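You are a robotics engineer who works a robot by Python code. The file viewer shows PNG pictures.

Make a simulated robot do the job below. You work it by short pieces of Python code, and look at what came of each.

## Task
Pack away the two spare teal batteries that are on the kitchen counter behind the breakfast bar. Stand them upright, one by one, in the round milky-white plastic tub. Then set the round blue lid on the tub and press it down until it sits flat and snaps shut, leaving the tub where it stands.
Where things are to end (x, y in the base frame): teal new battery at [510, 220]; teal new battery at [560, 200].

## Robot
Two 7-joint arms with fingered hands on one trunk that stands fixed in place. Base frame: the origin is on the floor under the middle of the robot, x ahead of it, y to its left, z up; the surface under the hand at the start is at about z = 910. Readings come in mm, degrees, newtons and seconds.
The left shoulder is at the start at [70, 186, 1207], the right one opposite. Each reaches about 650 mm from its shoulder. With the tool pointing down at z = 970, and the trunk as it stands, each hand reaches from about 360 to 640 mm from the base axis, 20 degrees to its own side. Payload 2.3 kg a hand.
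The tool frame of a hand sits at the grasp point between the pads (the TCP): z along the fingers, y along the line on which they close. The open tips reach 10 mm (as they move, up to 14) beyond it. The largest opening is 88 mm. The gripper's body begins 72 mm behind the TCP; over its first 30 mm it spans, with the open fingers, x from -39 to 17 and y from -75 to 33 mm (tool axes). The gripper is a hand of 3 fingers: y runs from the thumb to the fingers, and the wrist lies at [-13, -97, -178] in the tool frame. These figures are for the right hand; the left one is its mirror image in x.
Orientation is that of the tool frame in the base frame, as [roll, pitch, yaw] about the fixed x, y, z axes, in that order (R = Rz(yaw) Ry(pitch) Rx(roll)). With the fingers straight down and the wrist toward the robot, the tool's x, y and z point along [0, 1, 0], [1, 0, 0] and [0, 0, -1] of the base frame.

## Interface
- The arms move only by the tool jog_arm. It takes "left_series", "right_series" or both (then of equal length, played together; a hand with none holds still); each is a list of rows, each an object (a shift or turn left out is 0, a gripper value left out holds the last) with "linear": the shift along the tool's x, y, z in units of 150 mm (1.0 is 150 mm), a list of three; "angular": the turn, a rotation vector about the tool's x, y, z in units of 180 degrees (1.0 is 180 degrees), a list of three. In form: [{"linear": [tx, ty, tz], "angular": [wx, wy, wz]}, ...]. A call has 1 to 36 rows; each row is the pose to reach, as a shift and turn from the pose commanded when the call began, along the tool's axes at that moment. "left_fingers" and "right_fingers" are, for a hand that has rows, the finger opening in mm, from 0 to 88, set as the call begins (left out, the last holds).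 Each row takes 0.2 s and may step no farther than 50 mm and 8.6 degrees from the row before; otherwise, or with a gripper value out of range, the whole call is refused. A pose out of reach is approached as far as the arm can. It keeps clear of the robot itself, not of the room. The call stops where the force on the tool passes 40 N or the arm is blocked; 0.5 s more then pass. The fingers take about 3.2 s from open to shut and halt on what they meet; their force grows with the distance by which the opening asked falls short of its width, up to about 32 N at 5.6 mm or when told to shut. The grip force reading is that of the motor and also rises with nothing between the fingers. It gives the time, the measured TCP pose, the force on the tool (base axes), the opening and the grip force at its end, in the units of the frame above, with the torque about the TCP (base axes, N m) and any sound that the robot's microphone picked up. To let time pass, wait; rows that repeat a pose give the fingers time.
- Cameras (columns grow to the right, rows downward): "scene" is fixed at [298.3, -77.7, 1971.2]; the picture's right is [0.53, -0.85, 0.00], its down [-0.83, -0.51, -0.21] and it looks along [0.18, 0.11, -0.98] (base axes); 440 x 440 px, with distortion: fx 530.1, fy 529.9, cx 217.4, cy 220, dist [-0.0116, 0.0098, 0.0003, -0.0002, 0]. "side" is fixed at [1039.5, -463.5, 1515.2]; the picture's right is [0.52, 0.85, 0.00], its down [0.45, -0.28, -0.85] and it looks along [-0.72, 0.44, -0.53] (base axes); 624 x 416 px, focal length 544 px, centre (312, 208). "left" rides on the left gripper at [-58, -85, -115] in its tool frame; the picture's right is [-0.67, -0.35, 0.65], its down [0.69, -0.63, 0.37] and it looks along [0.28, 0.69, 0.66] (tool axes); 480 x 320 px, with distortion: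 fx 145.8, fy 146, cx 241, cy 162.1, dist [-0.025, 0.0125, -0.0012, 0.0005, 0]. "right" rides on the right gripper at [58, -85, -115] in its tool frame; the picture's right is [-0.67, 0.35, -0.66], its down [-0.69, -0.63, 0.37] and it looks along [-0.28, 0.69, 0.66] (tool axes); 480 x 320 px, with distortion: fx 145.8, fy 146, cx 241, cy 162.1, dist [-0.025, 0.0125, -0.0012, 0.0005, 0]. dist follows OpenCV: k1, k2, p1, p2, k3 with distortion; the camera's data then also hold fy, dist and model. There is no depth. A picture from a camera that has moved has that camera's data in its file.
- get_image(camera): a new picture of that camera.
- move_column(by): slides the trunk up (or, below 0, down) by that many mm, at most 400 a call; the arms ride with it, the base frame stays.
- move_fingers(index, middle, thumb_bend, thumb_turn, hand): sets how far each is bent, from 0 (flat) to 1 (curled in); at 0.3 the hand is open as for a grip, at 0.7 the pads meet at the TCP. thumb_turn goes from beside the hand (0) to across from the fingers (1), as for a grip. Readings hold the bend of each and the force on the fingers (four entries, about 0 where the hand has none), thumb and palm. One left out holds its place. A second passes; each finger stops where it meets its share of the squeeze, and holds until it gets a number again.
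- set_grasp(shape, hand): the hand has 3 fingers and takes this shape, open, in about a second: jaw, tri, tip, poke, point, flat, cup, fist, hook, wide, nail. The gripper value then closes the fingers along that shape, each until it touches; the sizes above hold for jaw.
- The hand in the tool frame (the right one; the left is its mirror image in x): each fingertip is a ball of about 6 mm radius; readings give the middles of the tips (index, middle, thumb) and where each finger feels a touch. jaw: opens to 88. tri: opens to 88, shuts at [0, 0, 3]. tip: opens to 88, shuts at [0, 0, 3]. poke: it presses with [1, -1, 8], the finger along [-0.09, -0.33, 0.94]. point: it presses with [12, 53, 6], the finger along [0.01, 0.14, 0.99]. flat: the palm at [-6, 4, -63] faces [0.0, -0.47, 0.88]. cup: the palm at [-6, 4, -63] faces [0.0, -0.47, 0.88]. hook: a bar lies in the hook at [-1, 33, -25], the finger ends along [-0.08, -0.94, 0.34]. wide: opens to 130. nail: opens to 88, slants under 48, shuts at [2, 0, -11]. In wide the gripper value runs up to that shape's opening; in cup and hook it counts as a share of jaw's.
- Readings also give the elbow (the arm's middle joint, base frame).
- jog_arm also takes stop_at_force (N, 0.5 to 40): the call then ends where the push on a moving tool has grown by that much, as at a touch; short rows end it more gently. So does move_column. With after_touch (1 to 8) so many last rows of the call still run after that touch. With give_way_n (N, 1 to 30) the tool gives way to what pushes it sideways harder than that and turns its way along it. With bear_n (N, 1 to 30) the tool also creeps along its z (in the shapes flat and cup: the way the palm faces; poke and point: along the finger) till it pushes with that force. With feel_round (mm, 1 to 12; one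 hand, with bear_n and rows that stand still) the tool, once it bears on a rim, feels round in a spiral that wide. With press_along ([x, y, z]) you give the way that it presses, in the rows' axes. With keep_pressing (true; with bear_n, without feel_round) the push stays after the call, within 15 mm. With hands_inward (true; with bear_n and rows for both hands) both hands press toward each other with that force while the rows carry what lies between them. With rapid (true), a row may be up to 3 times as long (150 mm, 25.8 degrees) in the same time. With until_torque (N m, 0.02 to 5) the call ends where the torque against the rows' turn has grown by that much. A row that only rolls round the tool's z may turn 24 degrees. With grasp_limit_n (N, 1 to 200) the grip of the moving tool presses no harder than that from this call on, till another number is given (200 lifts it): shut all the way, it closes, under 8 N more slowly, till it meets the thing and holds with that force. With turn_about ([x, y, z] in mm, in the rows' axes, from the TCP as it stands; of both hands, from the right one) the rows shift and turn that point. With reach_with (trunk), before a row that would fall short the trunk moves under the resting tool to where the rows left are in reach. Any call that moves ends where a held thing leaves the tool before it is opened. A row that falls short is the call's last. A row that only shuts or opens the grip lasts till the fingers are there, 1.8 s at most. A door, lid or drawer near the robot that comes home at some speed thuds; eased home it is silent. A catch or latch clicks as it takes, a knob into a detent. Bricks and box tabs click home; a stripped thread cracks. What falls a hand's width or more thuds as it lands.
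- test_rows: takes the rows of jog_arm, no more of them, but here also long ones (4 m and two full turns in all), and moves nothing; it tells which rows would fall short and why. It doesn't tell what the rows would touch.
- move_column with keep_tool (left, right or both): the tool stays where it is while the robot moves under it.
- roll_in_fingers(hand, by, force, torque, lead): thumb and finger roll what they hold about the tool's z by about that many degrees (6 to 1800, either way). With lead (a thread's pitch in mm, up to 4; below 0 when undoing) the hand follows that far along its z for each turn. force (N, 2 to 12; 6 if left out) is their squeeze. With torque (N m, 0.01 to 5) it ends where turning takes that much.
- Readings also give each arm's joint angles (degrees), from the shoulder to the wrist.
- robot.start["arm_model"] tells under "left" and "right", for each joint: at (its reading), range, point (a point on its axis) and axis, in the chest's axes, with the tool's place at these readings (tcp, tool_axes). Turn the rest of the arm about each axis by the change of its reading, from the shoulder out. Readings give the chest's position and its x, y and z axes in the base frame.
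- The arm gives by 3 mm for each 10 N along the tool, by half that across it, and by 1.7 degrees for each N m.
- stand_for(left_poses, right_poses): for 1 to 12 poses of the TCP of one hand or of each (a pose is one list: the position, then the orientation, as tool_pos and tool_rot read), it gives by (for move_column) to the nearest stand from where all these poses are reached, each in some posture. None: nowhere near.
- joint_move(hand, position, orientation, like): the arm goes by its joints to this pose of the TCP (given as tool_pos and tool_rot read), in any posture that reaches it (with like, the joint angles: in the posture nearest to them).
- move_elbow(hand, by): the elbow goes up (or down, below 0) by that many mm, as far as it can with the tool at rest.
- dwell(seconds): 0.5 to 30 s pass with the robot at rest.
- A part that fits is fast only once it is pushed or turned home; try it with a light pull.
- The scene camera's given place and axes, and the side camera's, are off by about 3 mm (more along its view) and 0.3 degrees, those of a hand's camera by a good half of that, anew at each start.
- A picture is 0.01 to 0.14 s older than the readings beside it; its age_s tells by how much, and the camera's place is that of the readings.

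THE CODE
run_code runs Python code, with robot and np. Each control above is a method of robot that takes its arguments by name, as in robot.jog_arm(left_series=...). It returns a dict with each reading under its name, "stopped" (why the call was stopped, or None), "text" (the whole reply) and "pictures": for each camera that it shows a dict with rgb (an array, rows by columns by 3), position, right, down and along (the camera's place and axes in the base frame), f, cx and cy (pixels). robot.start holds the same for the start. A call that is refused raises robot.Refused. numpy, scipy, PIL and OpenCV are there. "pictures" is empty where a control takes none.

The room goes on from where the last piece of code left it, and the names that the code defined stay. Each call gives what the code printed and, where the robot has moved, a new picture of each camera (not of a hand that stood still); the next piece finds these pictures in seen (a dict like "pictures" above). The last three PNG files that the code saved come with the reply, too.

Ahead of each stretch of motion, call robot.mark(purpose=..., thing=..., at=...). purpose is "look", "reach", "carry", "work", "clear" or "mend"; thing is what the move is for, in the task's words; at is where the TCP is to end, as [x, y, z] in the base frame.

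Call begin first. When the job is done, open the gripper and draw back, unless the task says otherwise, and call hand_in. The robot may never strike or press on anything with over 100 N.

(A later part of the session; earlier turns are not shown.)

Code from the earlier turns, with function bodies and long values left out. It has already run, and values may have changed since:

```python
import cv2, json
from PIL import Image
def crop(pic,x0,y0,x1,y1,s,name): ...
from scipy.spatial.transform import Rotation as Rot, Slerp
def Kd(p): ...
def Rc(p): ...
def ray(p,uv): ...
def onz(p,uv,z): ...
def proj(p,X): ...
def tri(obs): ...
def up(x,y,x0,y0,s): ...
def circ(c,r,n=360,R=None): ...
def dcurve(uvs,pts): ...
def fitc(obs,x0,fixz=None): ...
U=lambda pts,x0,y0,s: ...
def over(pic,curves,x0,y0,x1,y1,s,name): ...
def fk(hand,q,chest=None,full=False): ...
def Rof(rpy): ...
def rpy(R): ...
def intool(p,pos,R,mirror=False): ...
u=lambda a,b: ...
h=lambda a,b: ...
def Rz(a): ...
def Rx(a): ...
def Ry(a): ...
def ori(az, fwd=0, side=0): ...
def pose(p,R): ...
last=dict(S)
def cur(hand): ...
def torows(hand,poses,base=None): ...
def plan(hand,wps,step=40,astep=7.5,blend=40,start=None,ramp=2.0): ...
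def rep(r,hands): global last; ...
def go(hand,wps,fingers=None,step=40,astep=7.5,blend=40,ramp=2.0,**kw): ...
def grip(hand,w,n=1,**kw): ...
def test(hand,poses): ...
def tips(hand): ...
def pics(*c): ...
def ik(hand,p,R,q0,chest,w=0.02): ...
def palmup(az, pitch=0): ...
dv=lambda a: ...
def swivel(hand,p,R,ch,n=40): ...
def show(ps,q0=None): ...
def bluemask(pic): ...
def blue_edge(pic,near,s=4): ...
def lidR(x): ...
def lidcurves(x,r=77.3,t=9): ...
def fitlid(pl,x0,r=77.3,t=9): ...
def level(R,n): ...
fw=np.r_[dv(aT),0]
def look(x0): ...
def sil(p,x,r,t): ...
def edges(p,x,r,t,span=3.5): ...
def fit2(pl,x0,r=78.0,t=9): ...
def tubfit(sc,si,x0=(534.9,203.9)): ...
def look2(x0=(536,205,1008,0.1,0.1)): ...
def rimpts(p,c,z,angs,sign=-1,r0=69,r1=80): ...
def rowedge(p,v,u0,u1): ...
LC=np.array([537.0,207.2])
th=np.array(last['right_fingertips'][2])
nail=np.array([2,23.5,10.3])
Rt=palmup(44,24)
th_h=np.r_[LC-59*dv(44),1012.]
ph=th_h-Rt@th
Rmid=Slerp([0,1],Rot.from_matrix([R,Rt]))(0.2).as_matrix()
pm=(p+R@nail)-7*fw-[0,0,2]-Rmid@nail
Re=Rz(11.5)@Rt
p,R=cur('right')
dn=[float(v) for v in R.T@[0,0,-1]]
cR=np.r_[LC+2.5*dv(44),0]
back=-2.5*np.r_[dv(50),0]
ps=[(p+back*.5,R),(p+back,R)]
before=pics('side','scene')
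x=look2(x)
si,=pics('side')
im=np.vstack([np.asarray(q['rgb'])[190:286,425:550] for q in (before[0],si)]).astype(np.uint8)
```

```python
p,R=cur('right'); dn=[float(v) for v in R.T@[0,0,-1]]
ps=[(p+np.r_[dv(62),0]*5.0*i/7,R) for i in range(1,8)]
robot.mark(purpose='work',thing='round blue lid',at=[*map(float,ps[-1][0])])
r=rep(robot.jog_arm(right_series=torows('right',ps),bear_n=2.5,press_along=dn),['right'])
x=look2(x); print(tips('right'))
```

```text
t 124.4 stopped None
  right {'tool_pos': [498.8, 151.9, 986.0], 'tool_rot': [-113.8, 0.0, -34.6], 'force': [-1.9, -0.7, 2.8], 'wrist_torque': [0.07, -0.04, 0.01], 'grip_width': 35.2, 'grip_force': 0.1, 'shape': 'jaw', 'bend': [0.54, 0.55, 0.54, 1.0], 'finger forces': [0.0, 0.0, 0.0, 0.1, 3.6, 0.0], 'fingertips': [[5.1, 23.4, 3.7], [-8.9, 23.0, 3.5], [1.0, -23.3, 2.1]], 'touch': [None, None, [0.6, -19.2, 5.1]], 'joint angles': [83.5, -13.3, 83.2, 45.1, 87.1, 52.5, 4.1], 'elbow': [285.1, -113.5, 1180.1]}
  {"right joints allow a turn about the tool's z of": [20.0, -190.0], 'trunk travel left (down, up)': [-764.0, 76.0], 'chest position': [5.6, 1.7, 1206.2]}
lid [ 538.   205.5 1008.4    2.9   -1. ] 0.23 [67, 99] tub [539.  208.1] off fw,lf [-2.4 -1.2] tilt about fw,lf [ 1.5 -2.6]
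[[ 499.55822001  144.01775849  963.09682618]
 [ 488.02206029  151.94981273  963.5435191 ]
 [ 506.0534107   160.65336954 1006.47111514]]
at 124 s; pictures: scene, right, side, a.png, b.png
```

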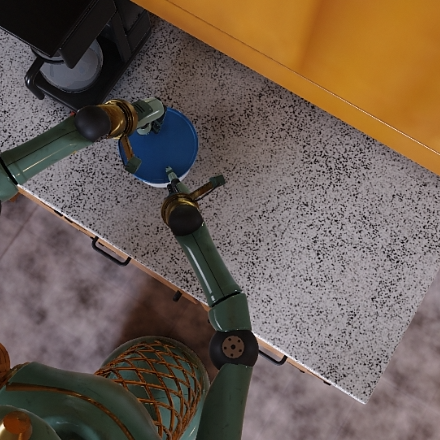

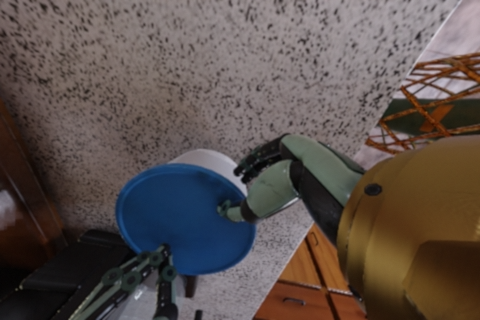

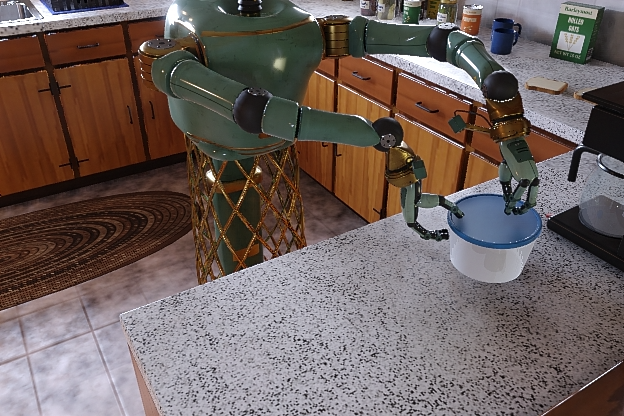

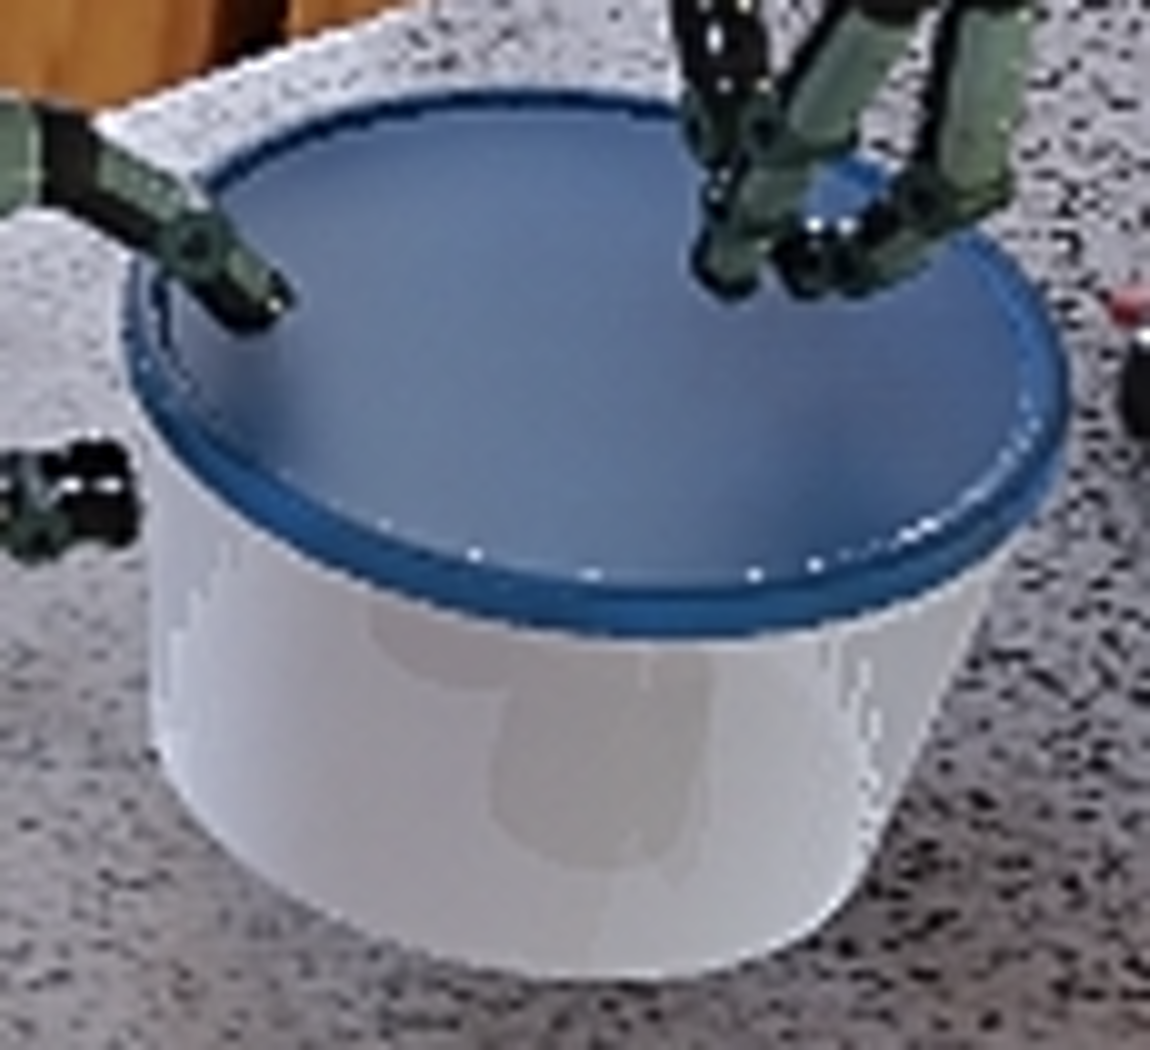

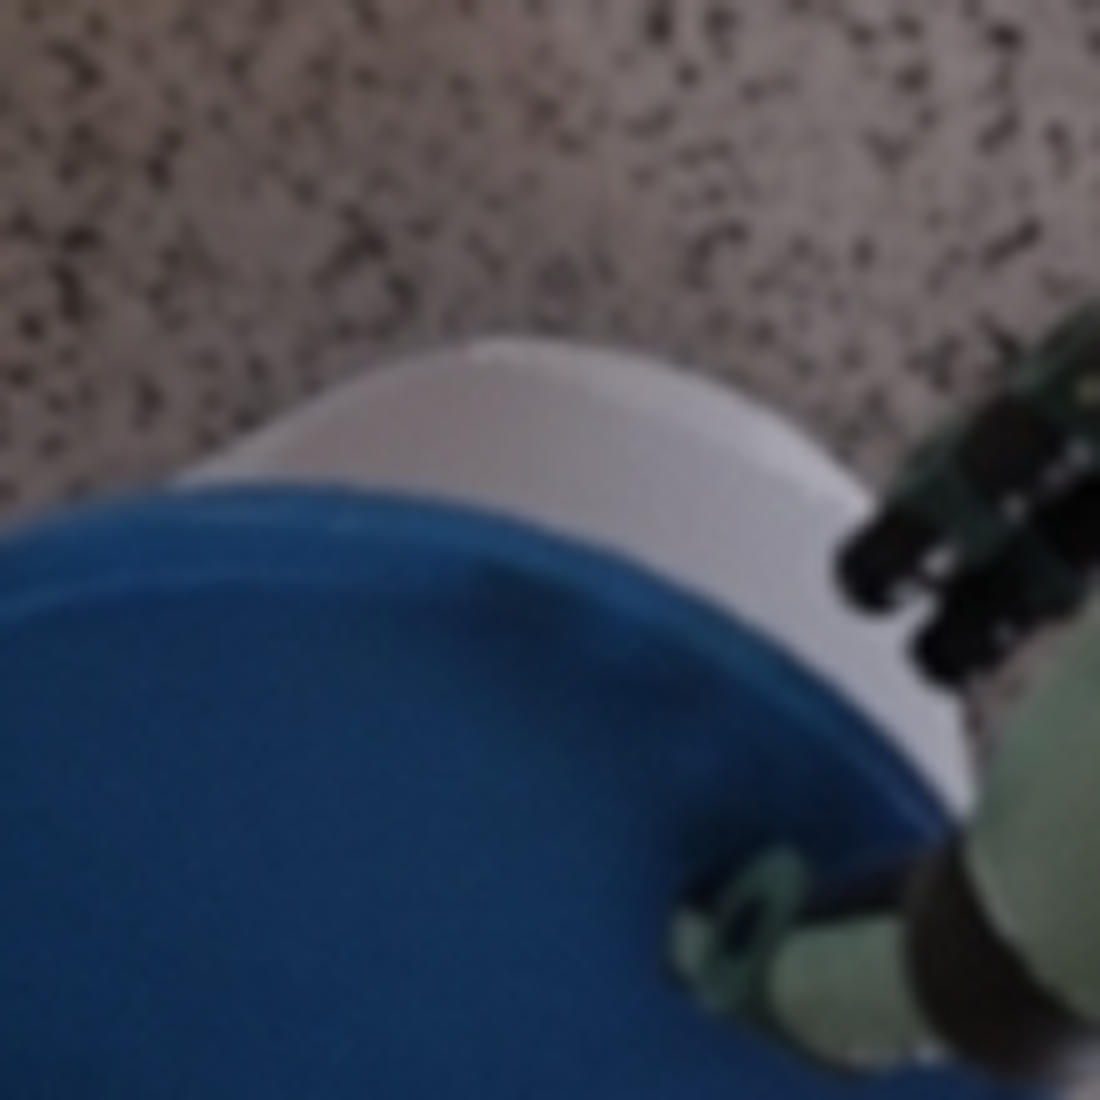

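```python
p,R=cur('right'); th=np.array([0.3,-23.4,2.8]); LC=x[:2].copy(); BI=np.r_[3.0*dv(44),-4.0]
Rt=palmup(66,22); aP=76
th_e=np.r_[LC-90*dv(aP),1001.5]+BI
ps=plan('right',[(p+[0,0,6]-2*np.r_[dv(55),0],R),(th_e+[0,0,14]-Rt@th,Rt),(th_e-Rt@th,Rt)],step=9,astep=4,blend=[4,5],ramp=2)
t=test('right',ps+[(th_e+np.r_[12*dv(aP),0]-Rt@th,Rt)])
if t['text'].startswith('every row'):
    robot.mark(purpose='reach',thing='round blue lid',at=[*map(float,ps[-1][0])])
    r=rep(robot.jog_arm(right_series=torows('right',ps)),['right'])
    x=look2(x); print(tips('right'),th_e)
    hl,=pics('left'); crop(hl,200,80,460,320,5,'b.png')
```

```text
every row is in reach
right fingertips at the last pose, as now bent (base frame): [[519.0, 116.0, 954.0], [506.0, 121.0, 954.0], [522.0, 132.0, 997.0]]
t 127.2 stopped None
  right {'tool_pos': [514.5, 111.5, 978.1], 'tool_rot': [-111.9, 0.0, -23.8], 'force': [0.0, 0.4, -0.2], 'wrist_torque': [-0.02, 0.01, 0.03], 'grip_width': 34.3, 'grip_force': 0.1, 'shape': 'jaw', 'bend': [0.54, 0.55, 0.54, 1.0], 'finger forces': [0.0, 0.0, 0.0, 0.0, 0.0, 0.0], 'fingertips': [[5.1, 23.4, 3.7], [-8.9, 23.0, 3.5], [0.1, -23.4, 1.6]], 'joint angles': [80.3, -2.6, 88.0, 48.0, 93.3, 52.2, -18.8], 'elbow': [293.8, -155.5, 1169.2]}
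  {"right joints allow a turn about the tool's z of": [10.0, -160.0], 'trunk travel left (down, up)': [-764.0, 76.0], 'chest position': [8.0, 2.3, 1206.2]}
lid [ 538.   205.8 1008.2    2.8   -0.9] 0.22 [71, 111] tub [538.7 207.8] off fw,lf [-1.9 -1. ] tilt about fw,lf [ 1.5 -2.5]
[[517.02955426 104.59728077 955.00857686]
 [504.2054411  110.21363588 955.45430892]
 [518.71268298 120.80362727 999.21458789]] [518.37912994 120.25874965 997.5       ]
at 127 s; pictures: scene, right, side, a.png, b.png
```

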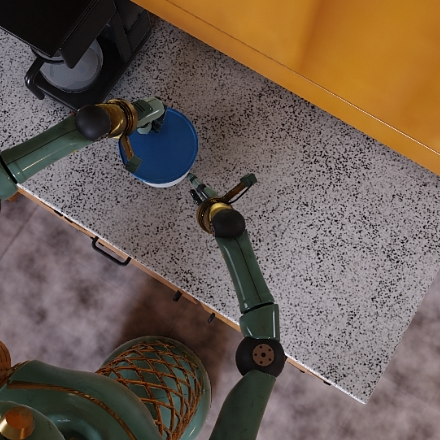

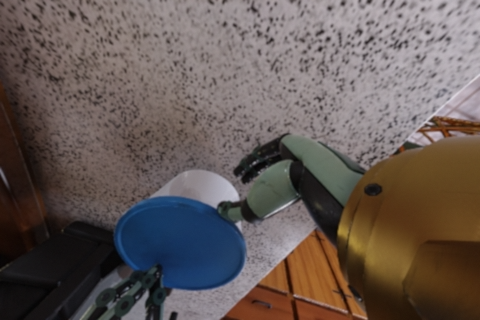

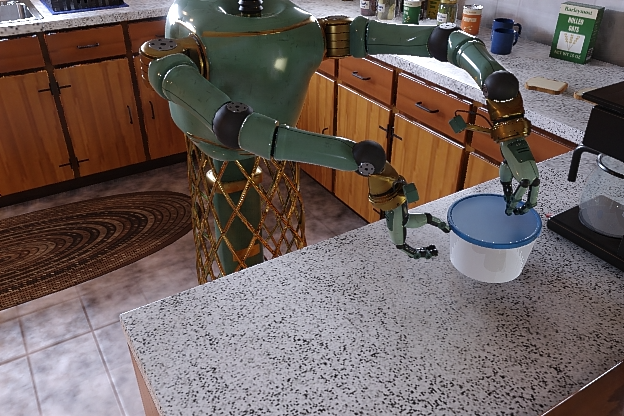

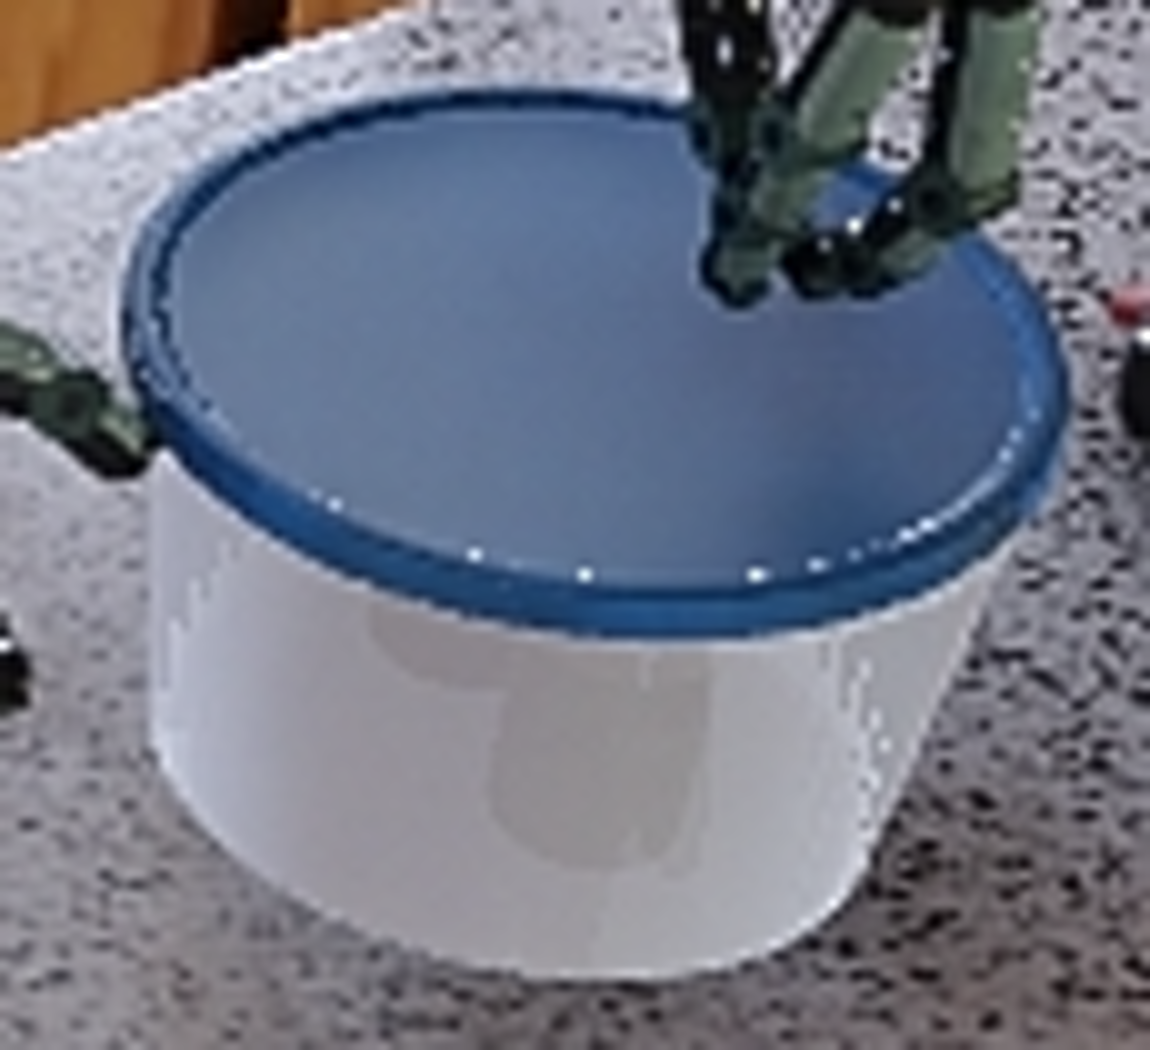

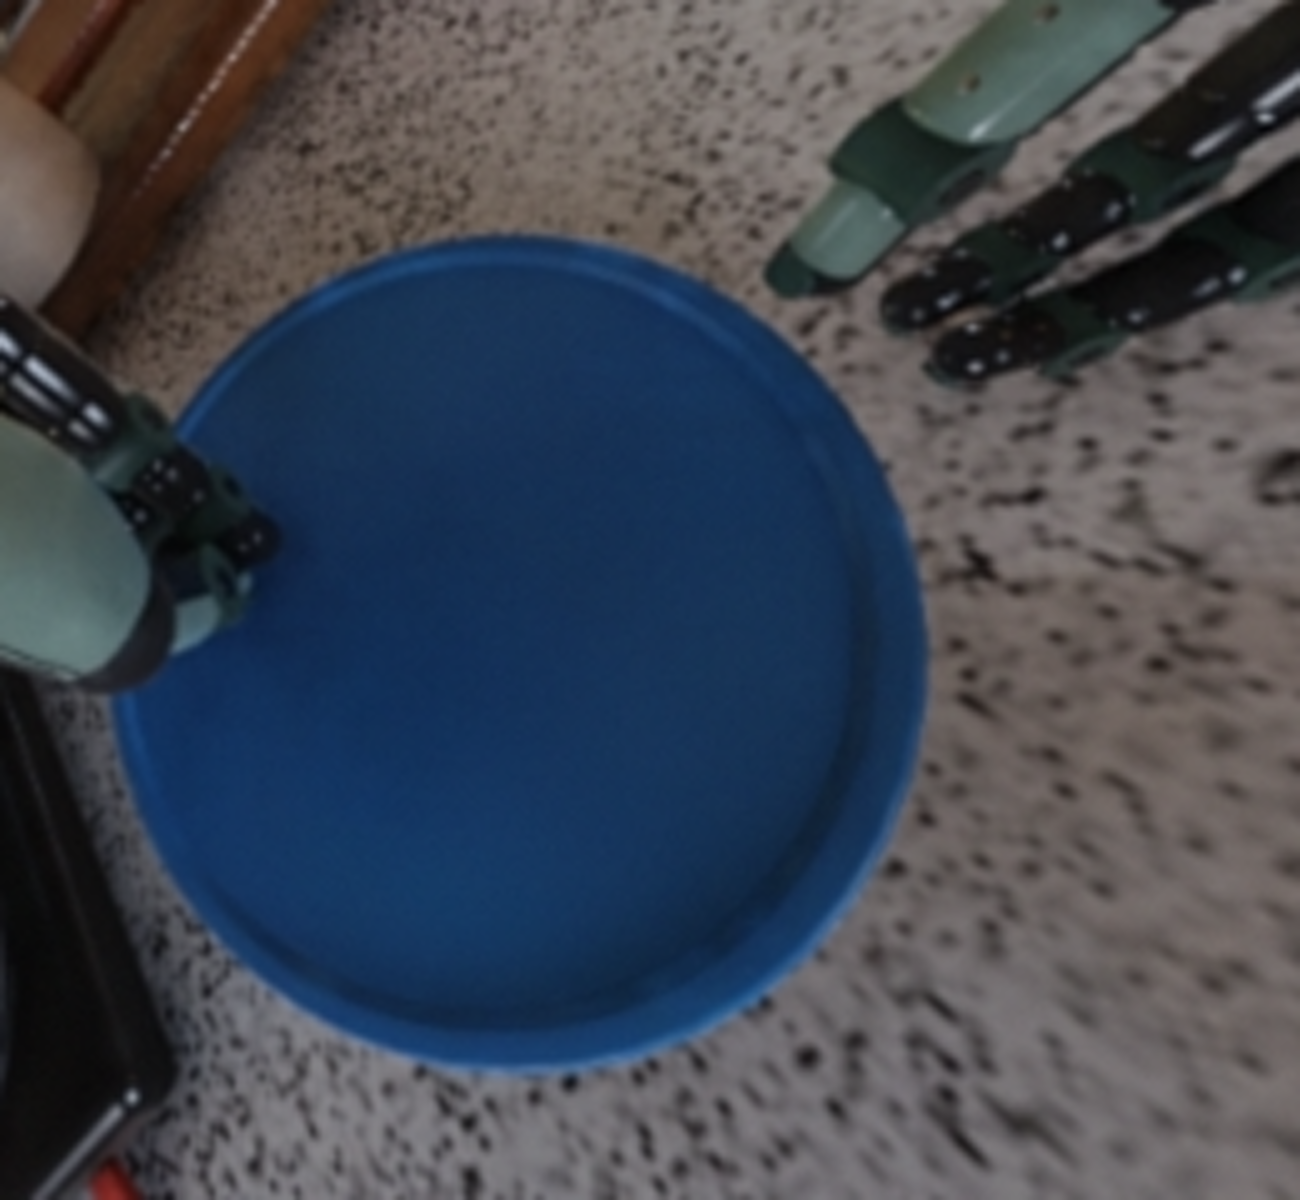

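```python
p,R=cur('right'); d3=np.r_[dv(79),0]
ps=[(p+d3*s+[0,0,-1.2],R) for s in (2,4,5.5,6.5,7.3,8.1,8.8,9.5)]
robot.mark(purpose='work',thing='round blue lid',at=[*map(float,ps[-1][0])])
r=rep(robot.jog_arm(right_series=torows('right',ps)),['right'])
x=look2(x); print(tips('right'))
hl,=pics('left'); crop(hl,200,80,460,320,5,'b.png')
```

```text
t 129.3 stopped None
  right {'tool_pos': [514.2, 121.1, 975.5], 'tool_rot': [-111.9, 0.1, -23.7], 'force': [0.1, -1.6, -0.2], 'wrist_torque': [0.03, 0.02, -0.03], 'grip_width': 33.0, 'grip_force': 0.3, 'shape': 'jaw', 'bend': [0.54, 0.55, 0.56, 1.0], 'finger forces': [0.1, 0.0, 0.0, 0.0, 1.1, 0.1], 'fingertips': [[5.1, 23.4, 3.7], [-8.9, 23.0, 3.5], [0.7, -23.9, 3.0]], 'touch': [None, None, [2.7, -27.7, 10.1]], 'joint angles': [79.8, -6.6, 88.5, 42.2, 94.1, 52.4, -21.1], 'elbow': [289.6, -138.4, 1166.9]}
  {"right joints allow a turn about the tool's z of": [10.0, -150.0], 'trunk travel left (down, up)': [-764.0, 76.0], 'chest position': [8.0, 1.9, 1206.2]}
lid [ 538.6  211.9 1008.5    2.7   -0.8] 0.21 [77, 101] tub [539.4 212.3] off fw,lf [-0.8  0.3] tilt about fw,lf [ 1.5 -2.4]
[[516.70468766 114.21790865 952.39971086]
 [503.87152352 119.81155165 952.86987684]
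 [519.57656526 131.51521013 996.55506932]]
at 129 s; pictures: scene, right, side, a.png, b.png
```

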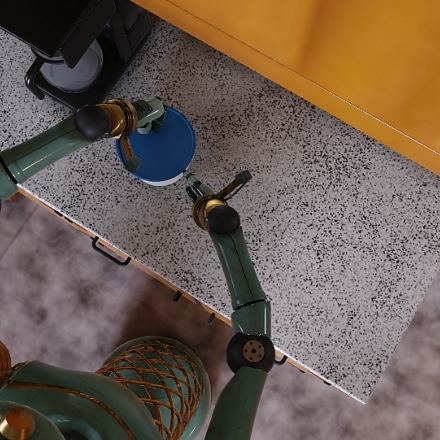

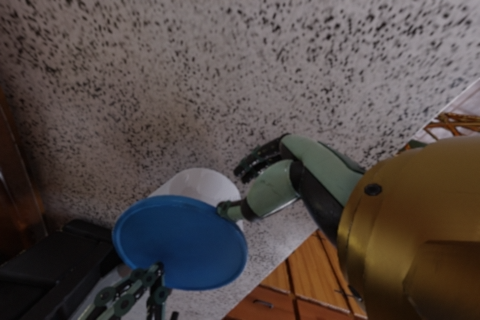

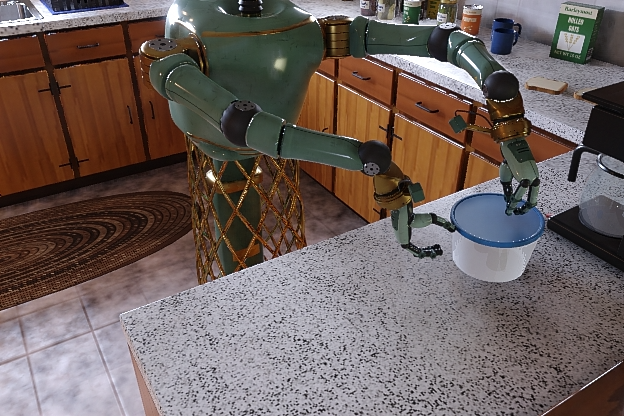

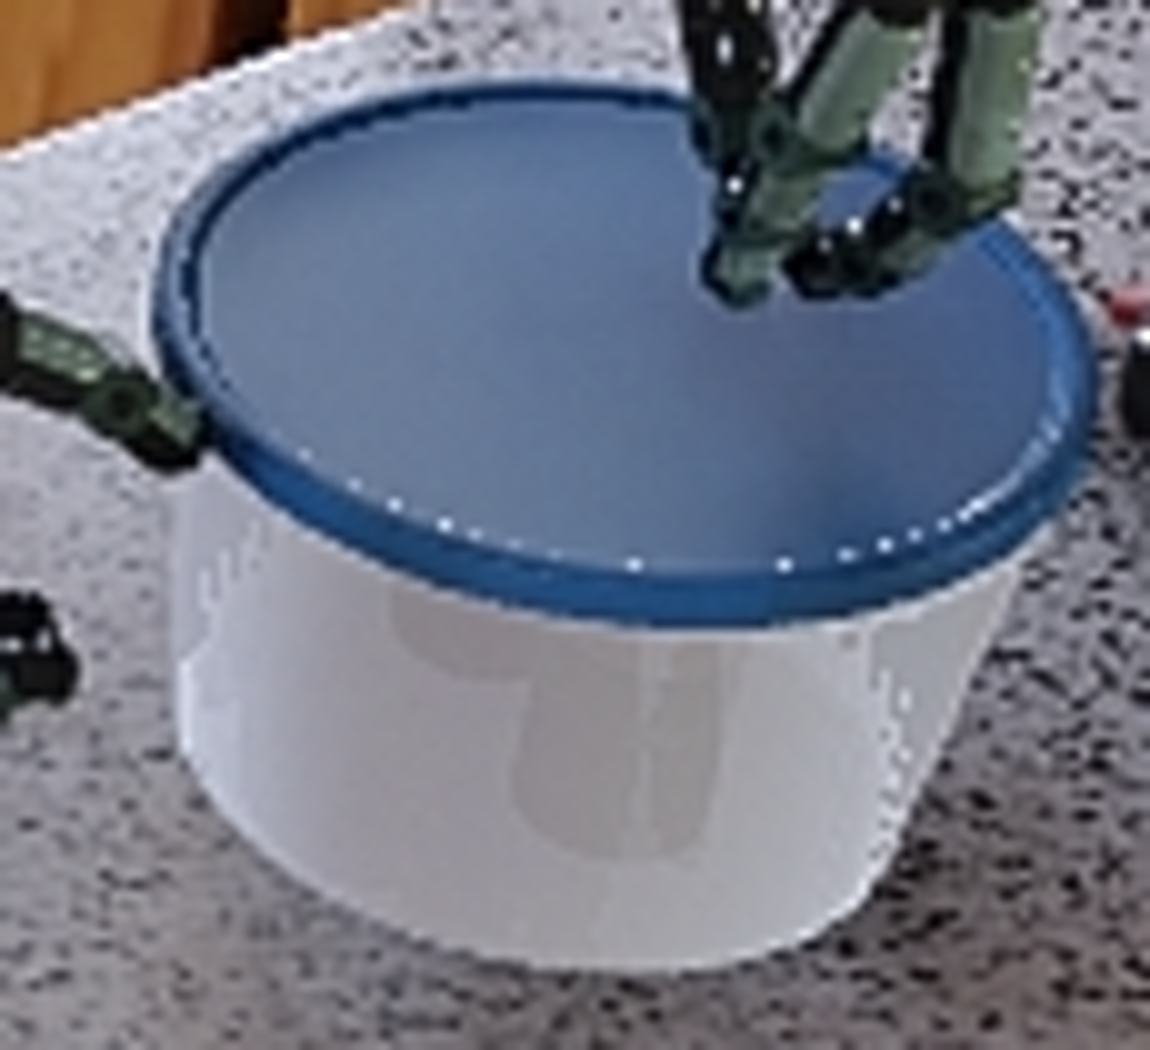

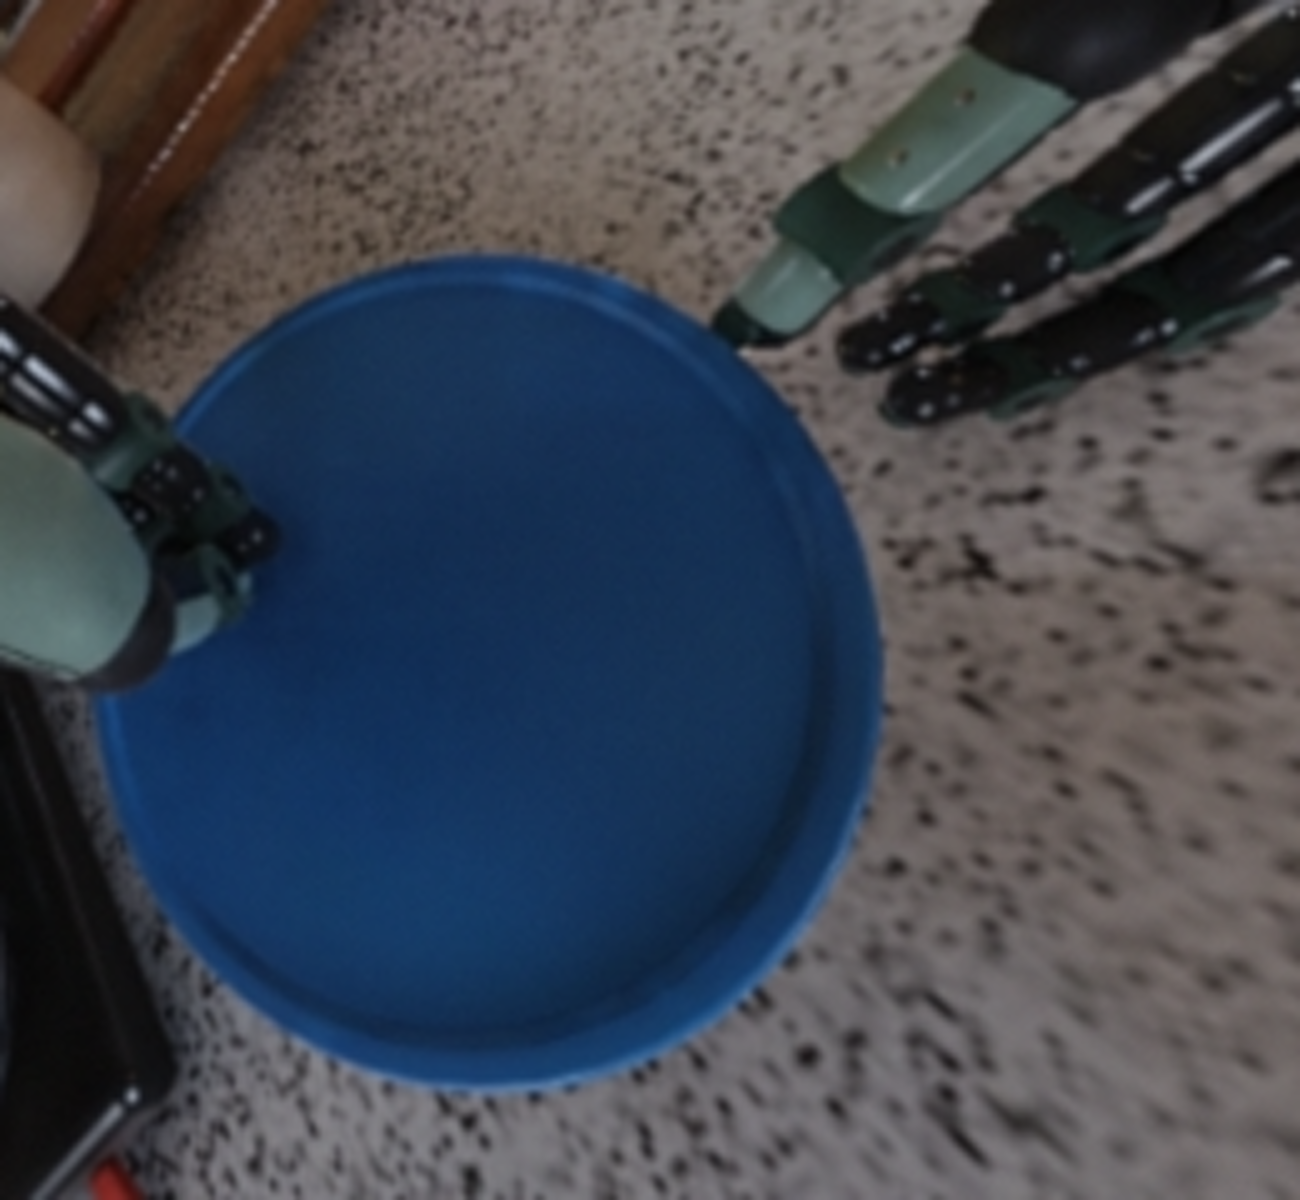

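```python
p,R=cur('right'); LC=x[:2].copy(); th=np.array([0,-31.5,2.7]); th0=np.array([0.5,-23.6,2.8])
Rt=palmup(50,22)
tA=np.r_[LC-59*dv(63),1016.5]+BI
tM=p+R@th0-4*d3+[0,0,15]
ps=plan('right',[(tM-R@np.array([0,-27,2.7]),R),(tA-Rt@th,Rt)],step=9,astep=4.5,blend=5,ramp=2)
cR=np.r_[LC,0]+[BI[0],BI[1],0]; pe=tA-Rt@th-[0,0,8]
t=test('right',ps+[(pe,Rt),(cR+Rz(10)@(pe-cR),Rz(10)@Rt),(cR+Rz(10)@(pe-cR)+6*d3,Rz(10)@Rt)])
if t['text'].startswith('every row'):
    robot.mark(purpose='mend',thing='round blue lid',at=[*map(float,pe)])
    r=rep(robot.jog_arm(right_series=torows('right',ps),right_fingers=50),['right'])
    p,R=cur('right'); dn=[float(v) for v in R.T@[0,0,-1]]
    r=rep(robot.jog_arm(right_series=[{'linear':[0,0,0]}]*7,bear_n=2.5,press_along=dn),['right'])
    x=look2(x); print(tips('right'))
```

```text
every row is in reach
right fingertips at the last pose, as now bent (base frame): [[520.0, 143.0, 954.0], [508.0, 150.0, 954.0], [525.0, 161.0, 997.0]]
t 131.1 stopped None
  right {'tool_pos': [506.7, 151.0, 983.9], 'tool_rot': [-112.4, -0.3, -40.0], 'force': [0.1, -0.1, -0.7], 'wrist_torque': [0.04, -0.02, 0.0], 'grip_width': 50.1, 'grip_force': 0.2, 'shape': 'jaw', 'bend': [0.47, 0.48, 0.46, 1.0], 'finger forces': [0.0, 0.0, 0.1, 0.0, 0.1, 0.1], 'fingertips': [[5.7, 31.2, 3.0], [-8.6, 31.3, 3.1], [-0.6, -32.1, 2.9]], 'joint angles': [84.2, -12.8, 80.4, 48.2, 83.1, 50.0, 14.8], 'elbow': [286.1, -113.0, 1178.7]}
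  {"right joints allow a turn about the tool's z of": [40.0, -200.0], 'trunk travel left (down, up)': [-764.0, 76.0], 'chest position': [7.3, 2.8, 1205.6]}
t 132.7 stopped None
  right {'tool_pos': [507.2, 151.0, 979.9], 'tool_rot': [-112.4, -0.3, -40.0], 'force': [0.0, 0.3, 0.0], 'mean force': [-0.05, -0.11, -0.03], 'wrist_torque': [0.02, -0.03, -0.01], 'grip_width': 50.1, 'grip_force': 0.1, 'shape': 'jaw', 'bend': [0.47, 0.48, 0.46, 1.0], 'finger forces': [0.1, 0.0, 0.1, 0.0, 0.0, 0.0], 'fingertips': [[5.7, 31.2, 3.0], [-8.6, 31.3, 3.1], [-0.6, -32.1, 2.9]], 'joint angles': [83.5, -13.1, 80.3, 47.4, 83.0, 49.5, 14.2], 'elbow': [288.4, -111.2, 1177.0]}
  {"right joints allow a turn about the tool's z of": [40.0, -200.0], 'trunk travel left (down, up)': [-764.0, 76.0], 'chest position': [7.4, 2.7, 1205.6]}
lid [ 538.5  211.4 1008.6    3.2   -0.9] 0.15 [72, 99] tub [539.5 212.3] off fw,lf [-1.4 -0.1] tilt about fw,lf [ 1.7 -2.8]
[[ 505.82718291  140.25215384  949.9412087 ]
 [ 494.90835515  149.48508389  949.73577456]
 [ 516.21201497  162.90626876 1008.46929034]]
at 133 s; pictures: scene, right, side, a.png, b.png
```

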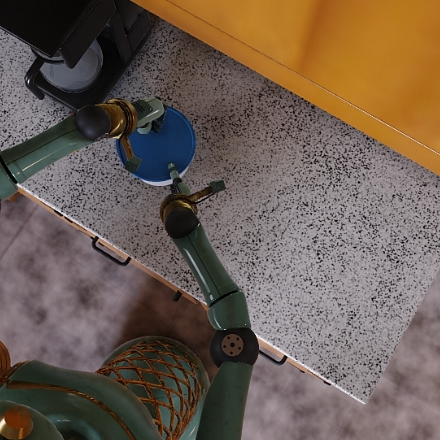

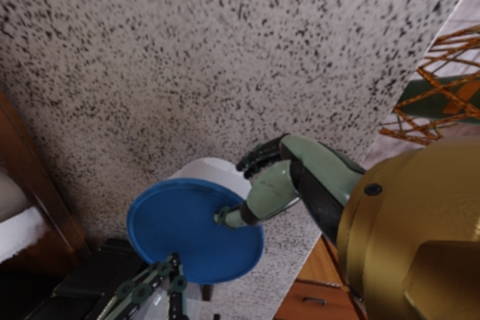

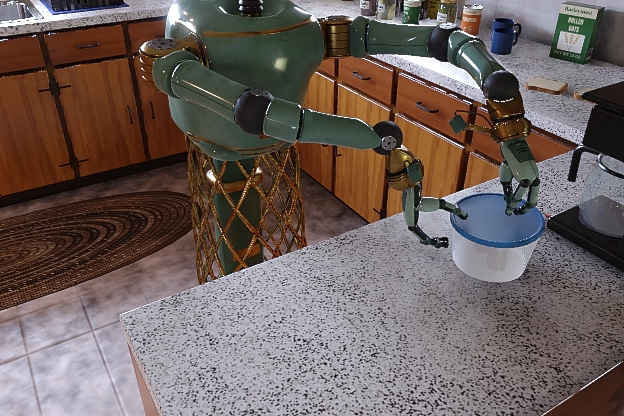

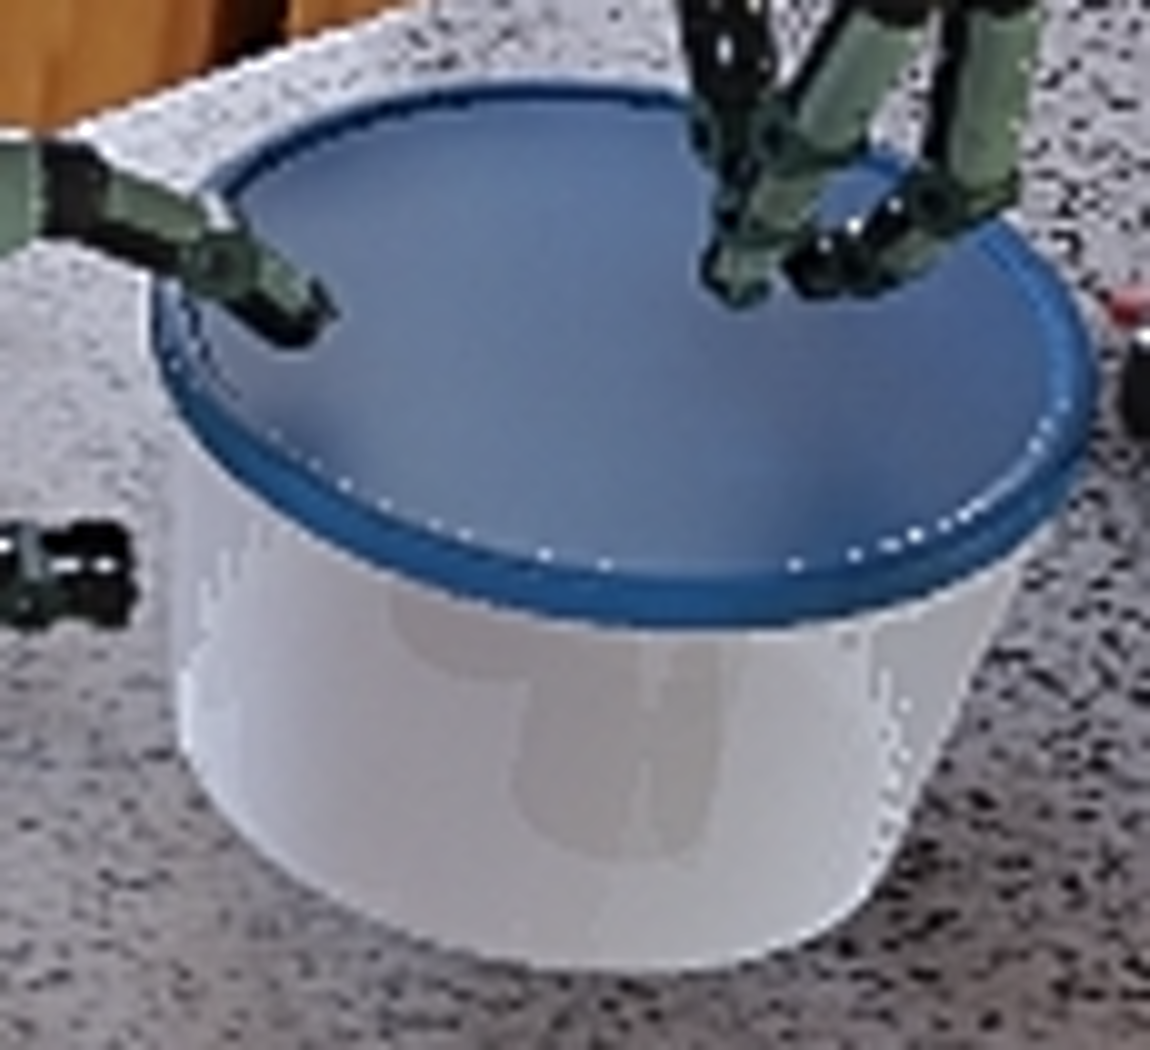

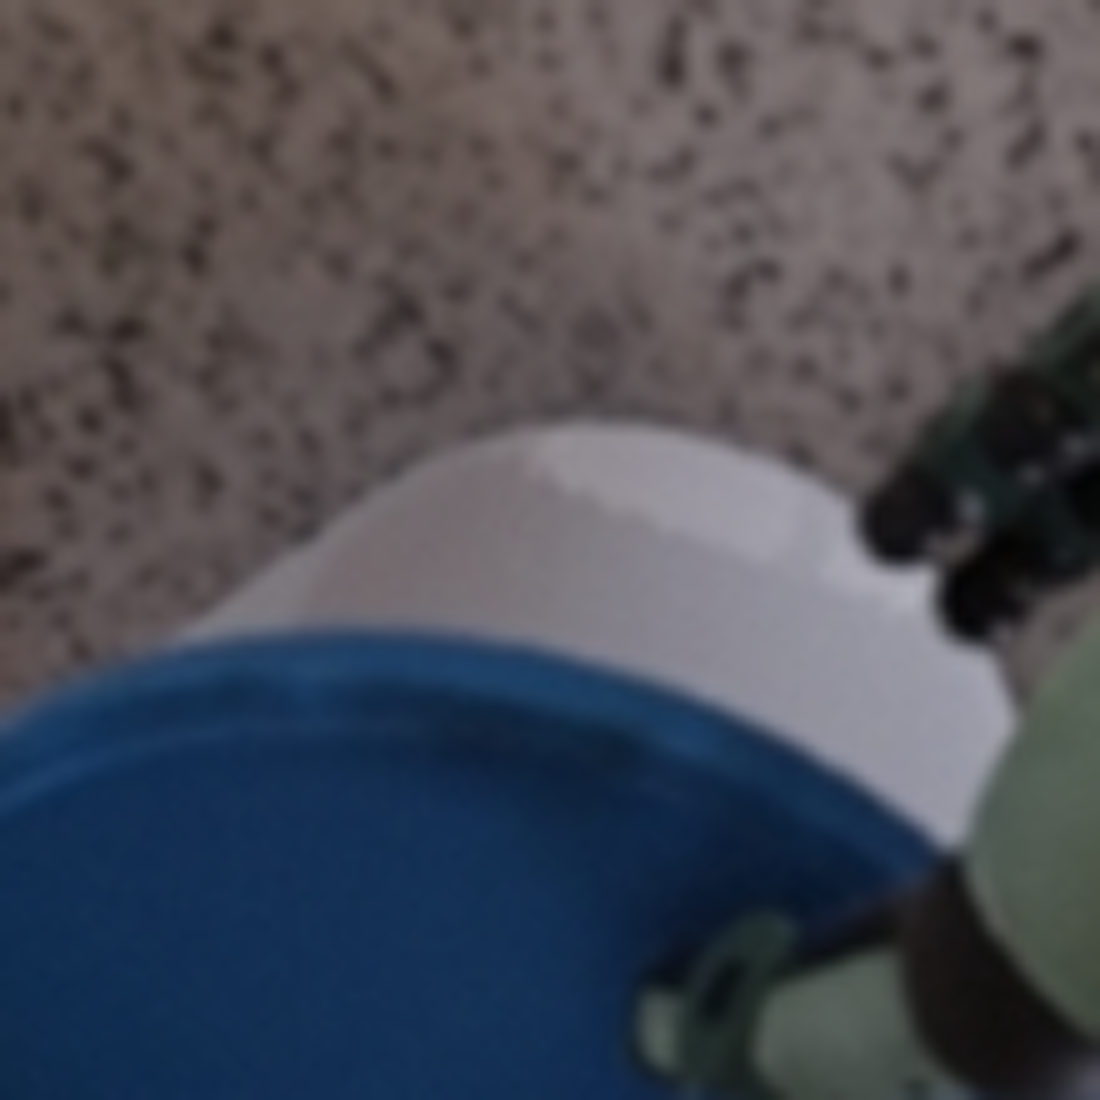

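```python
p,R=cur('right'); dn=[float(v) for v in R.T@[0,0,-1]]
r=rep(robot.jog_arm(right_series=torows('right',[(p-[0,0,s],R) for s in (1.2,2.2,3)]),bear_n=3,press_along=dn),['right'])
if r['right_finger forces'][4]>1.0:
    p,R=cur('right'); back=-0.8*d3
    ps=[(p+back,R)]+[(cR+back+Rz(10*i/8)@(p-cR),Rz(10*i/8)@R) for i in range(1,9)]
    robot.mark(purpose='work',thing='round blue lid',at=[*map(float,ps[-1][0])])
    r=rep(robot.jog_arm(right_series=torows('right',ps),bear_n=3,press_along=dn),['right'])
x=look2(x); print(tips('right'))
```

```text
t 133.8 stopped None
  right {'tool_pos': [505.8, 151.6, 976.5], 'tool_rot': [-112.4, -0.3, -39.9], 'force': [-0.9, -0.4, 3.3], 'wrist_torque': [-0.01, -0.01, -0.02], 'grip_width': 52.1, 'grip_force': 0.0, 'shape': 'jaw', 'bend': [0.47, 0.48, 0.45, 0.99], 'finger forces': [0.0, 0.0, 0.0, 0.1, 2.4, 0.0], 'fingertips': [[5.7, 31.2, 3.0], [-8.6, 31.3, 3.1], [-0.2, -33.8, 3.5]], 'touch': [None, None, [0.6, -29.0, 4.7]], 'joint angles': [82.8, -13.5, 80.1, 46.5, 82.9, 49.0, 13.7], 'elbow': [283.7, -112.1, 1176.2]}
  {"right joints allow a turn about the tool's z of": [40.0, -190.0], 'trunk travel left (down, up)': [-764.0, 76.0], 'chest position': [7.9, 2.2, 1207.1]}
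t 136.3 stopped None
  right {'tool_pos': [516.9, 144.8, 978.7], 'tool_rot': [-112.0, -0.1, -30.1], 'force': [-3.5, -0.4, 5.9], 'wrist_torque': [0.16, -0.15, 0.06], 'grip_width': 50.5, 'grip_force': 0.0, 'shape': 'jaw', 'bend': [0.47, 0.48, 0.46, 0.99], 'finger forces': [0.0, 0.0, 0.0, 0.0, 5.9, 0.0], 'fingertips': [[5.7, 31.2, 3.0], [-8.6, 31.3, 3.1], [0.5, -32.5, 3.6]], 'touch': [None, None, [0.0, -27.4, 4.9]], 'joint angles': [79.9, -16.0, 87.5, 31.0, 92.6, 51.4, -15.6], 'elbow': [280.3, -99.2, 1166.7]}
  {"right joints allow a turn about the tool's z of": [0.0, -160.0], 'trunk travel left (down, up)': [-764.0, 76.0], 'chest position': [4.8, 2.9, 1205.2]}
lid [ 541.5  208.7 1008.3    3.    -0.5] 0.13 [67, 89] tub [542.  210.2] off fw,lf [-1.4 -0.7] tilt about fw,lf [ 1.9 -2.4]
[[ 517.41019127  134.20989943  948.6580381 ]
 [ 505.06645371  141.4291844   948.50290106]
 [ 525.06883414  157.99516776 1007.48572036]]
at 136 s; pictures: scene, right, side, a.png, b.png
```

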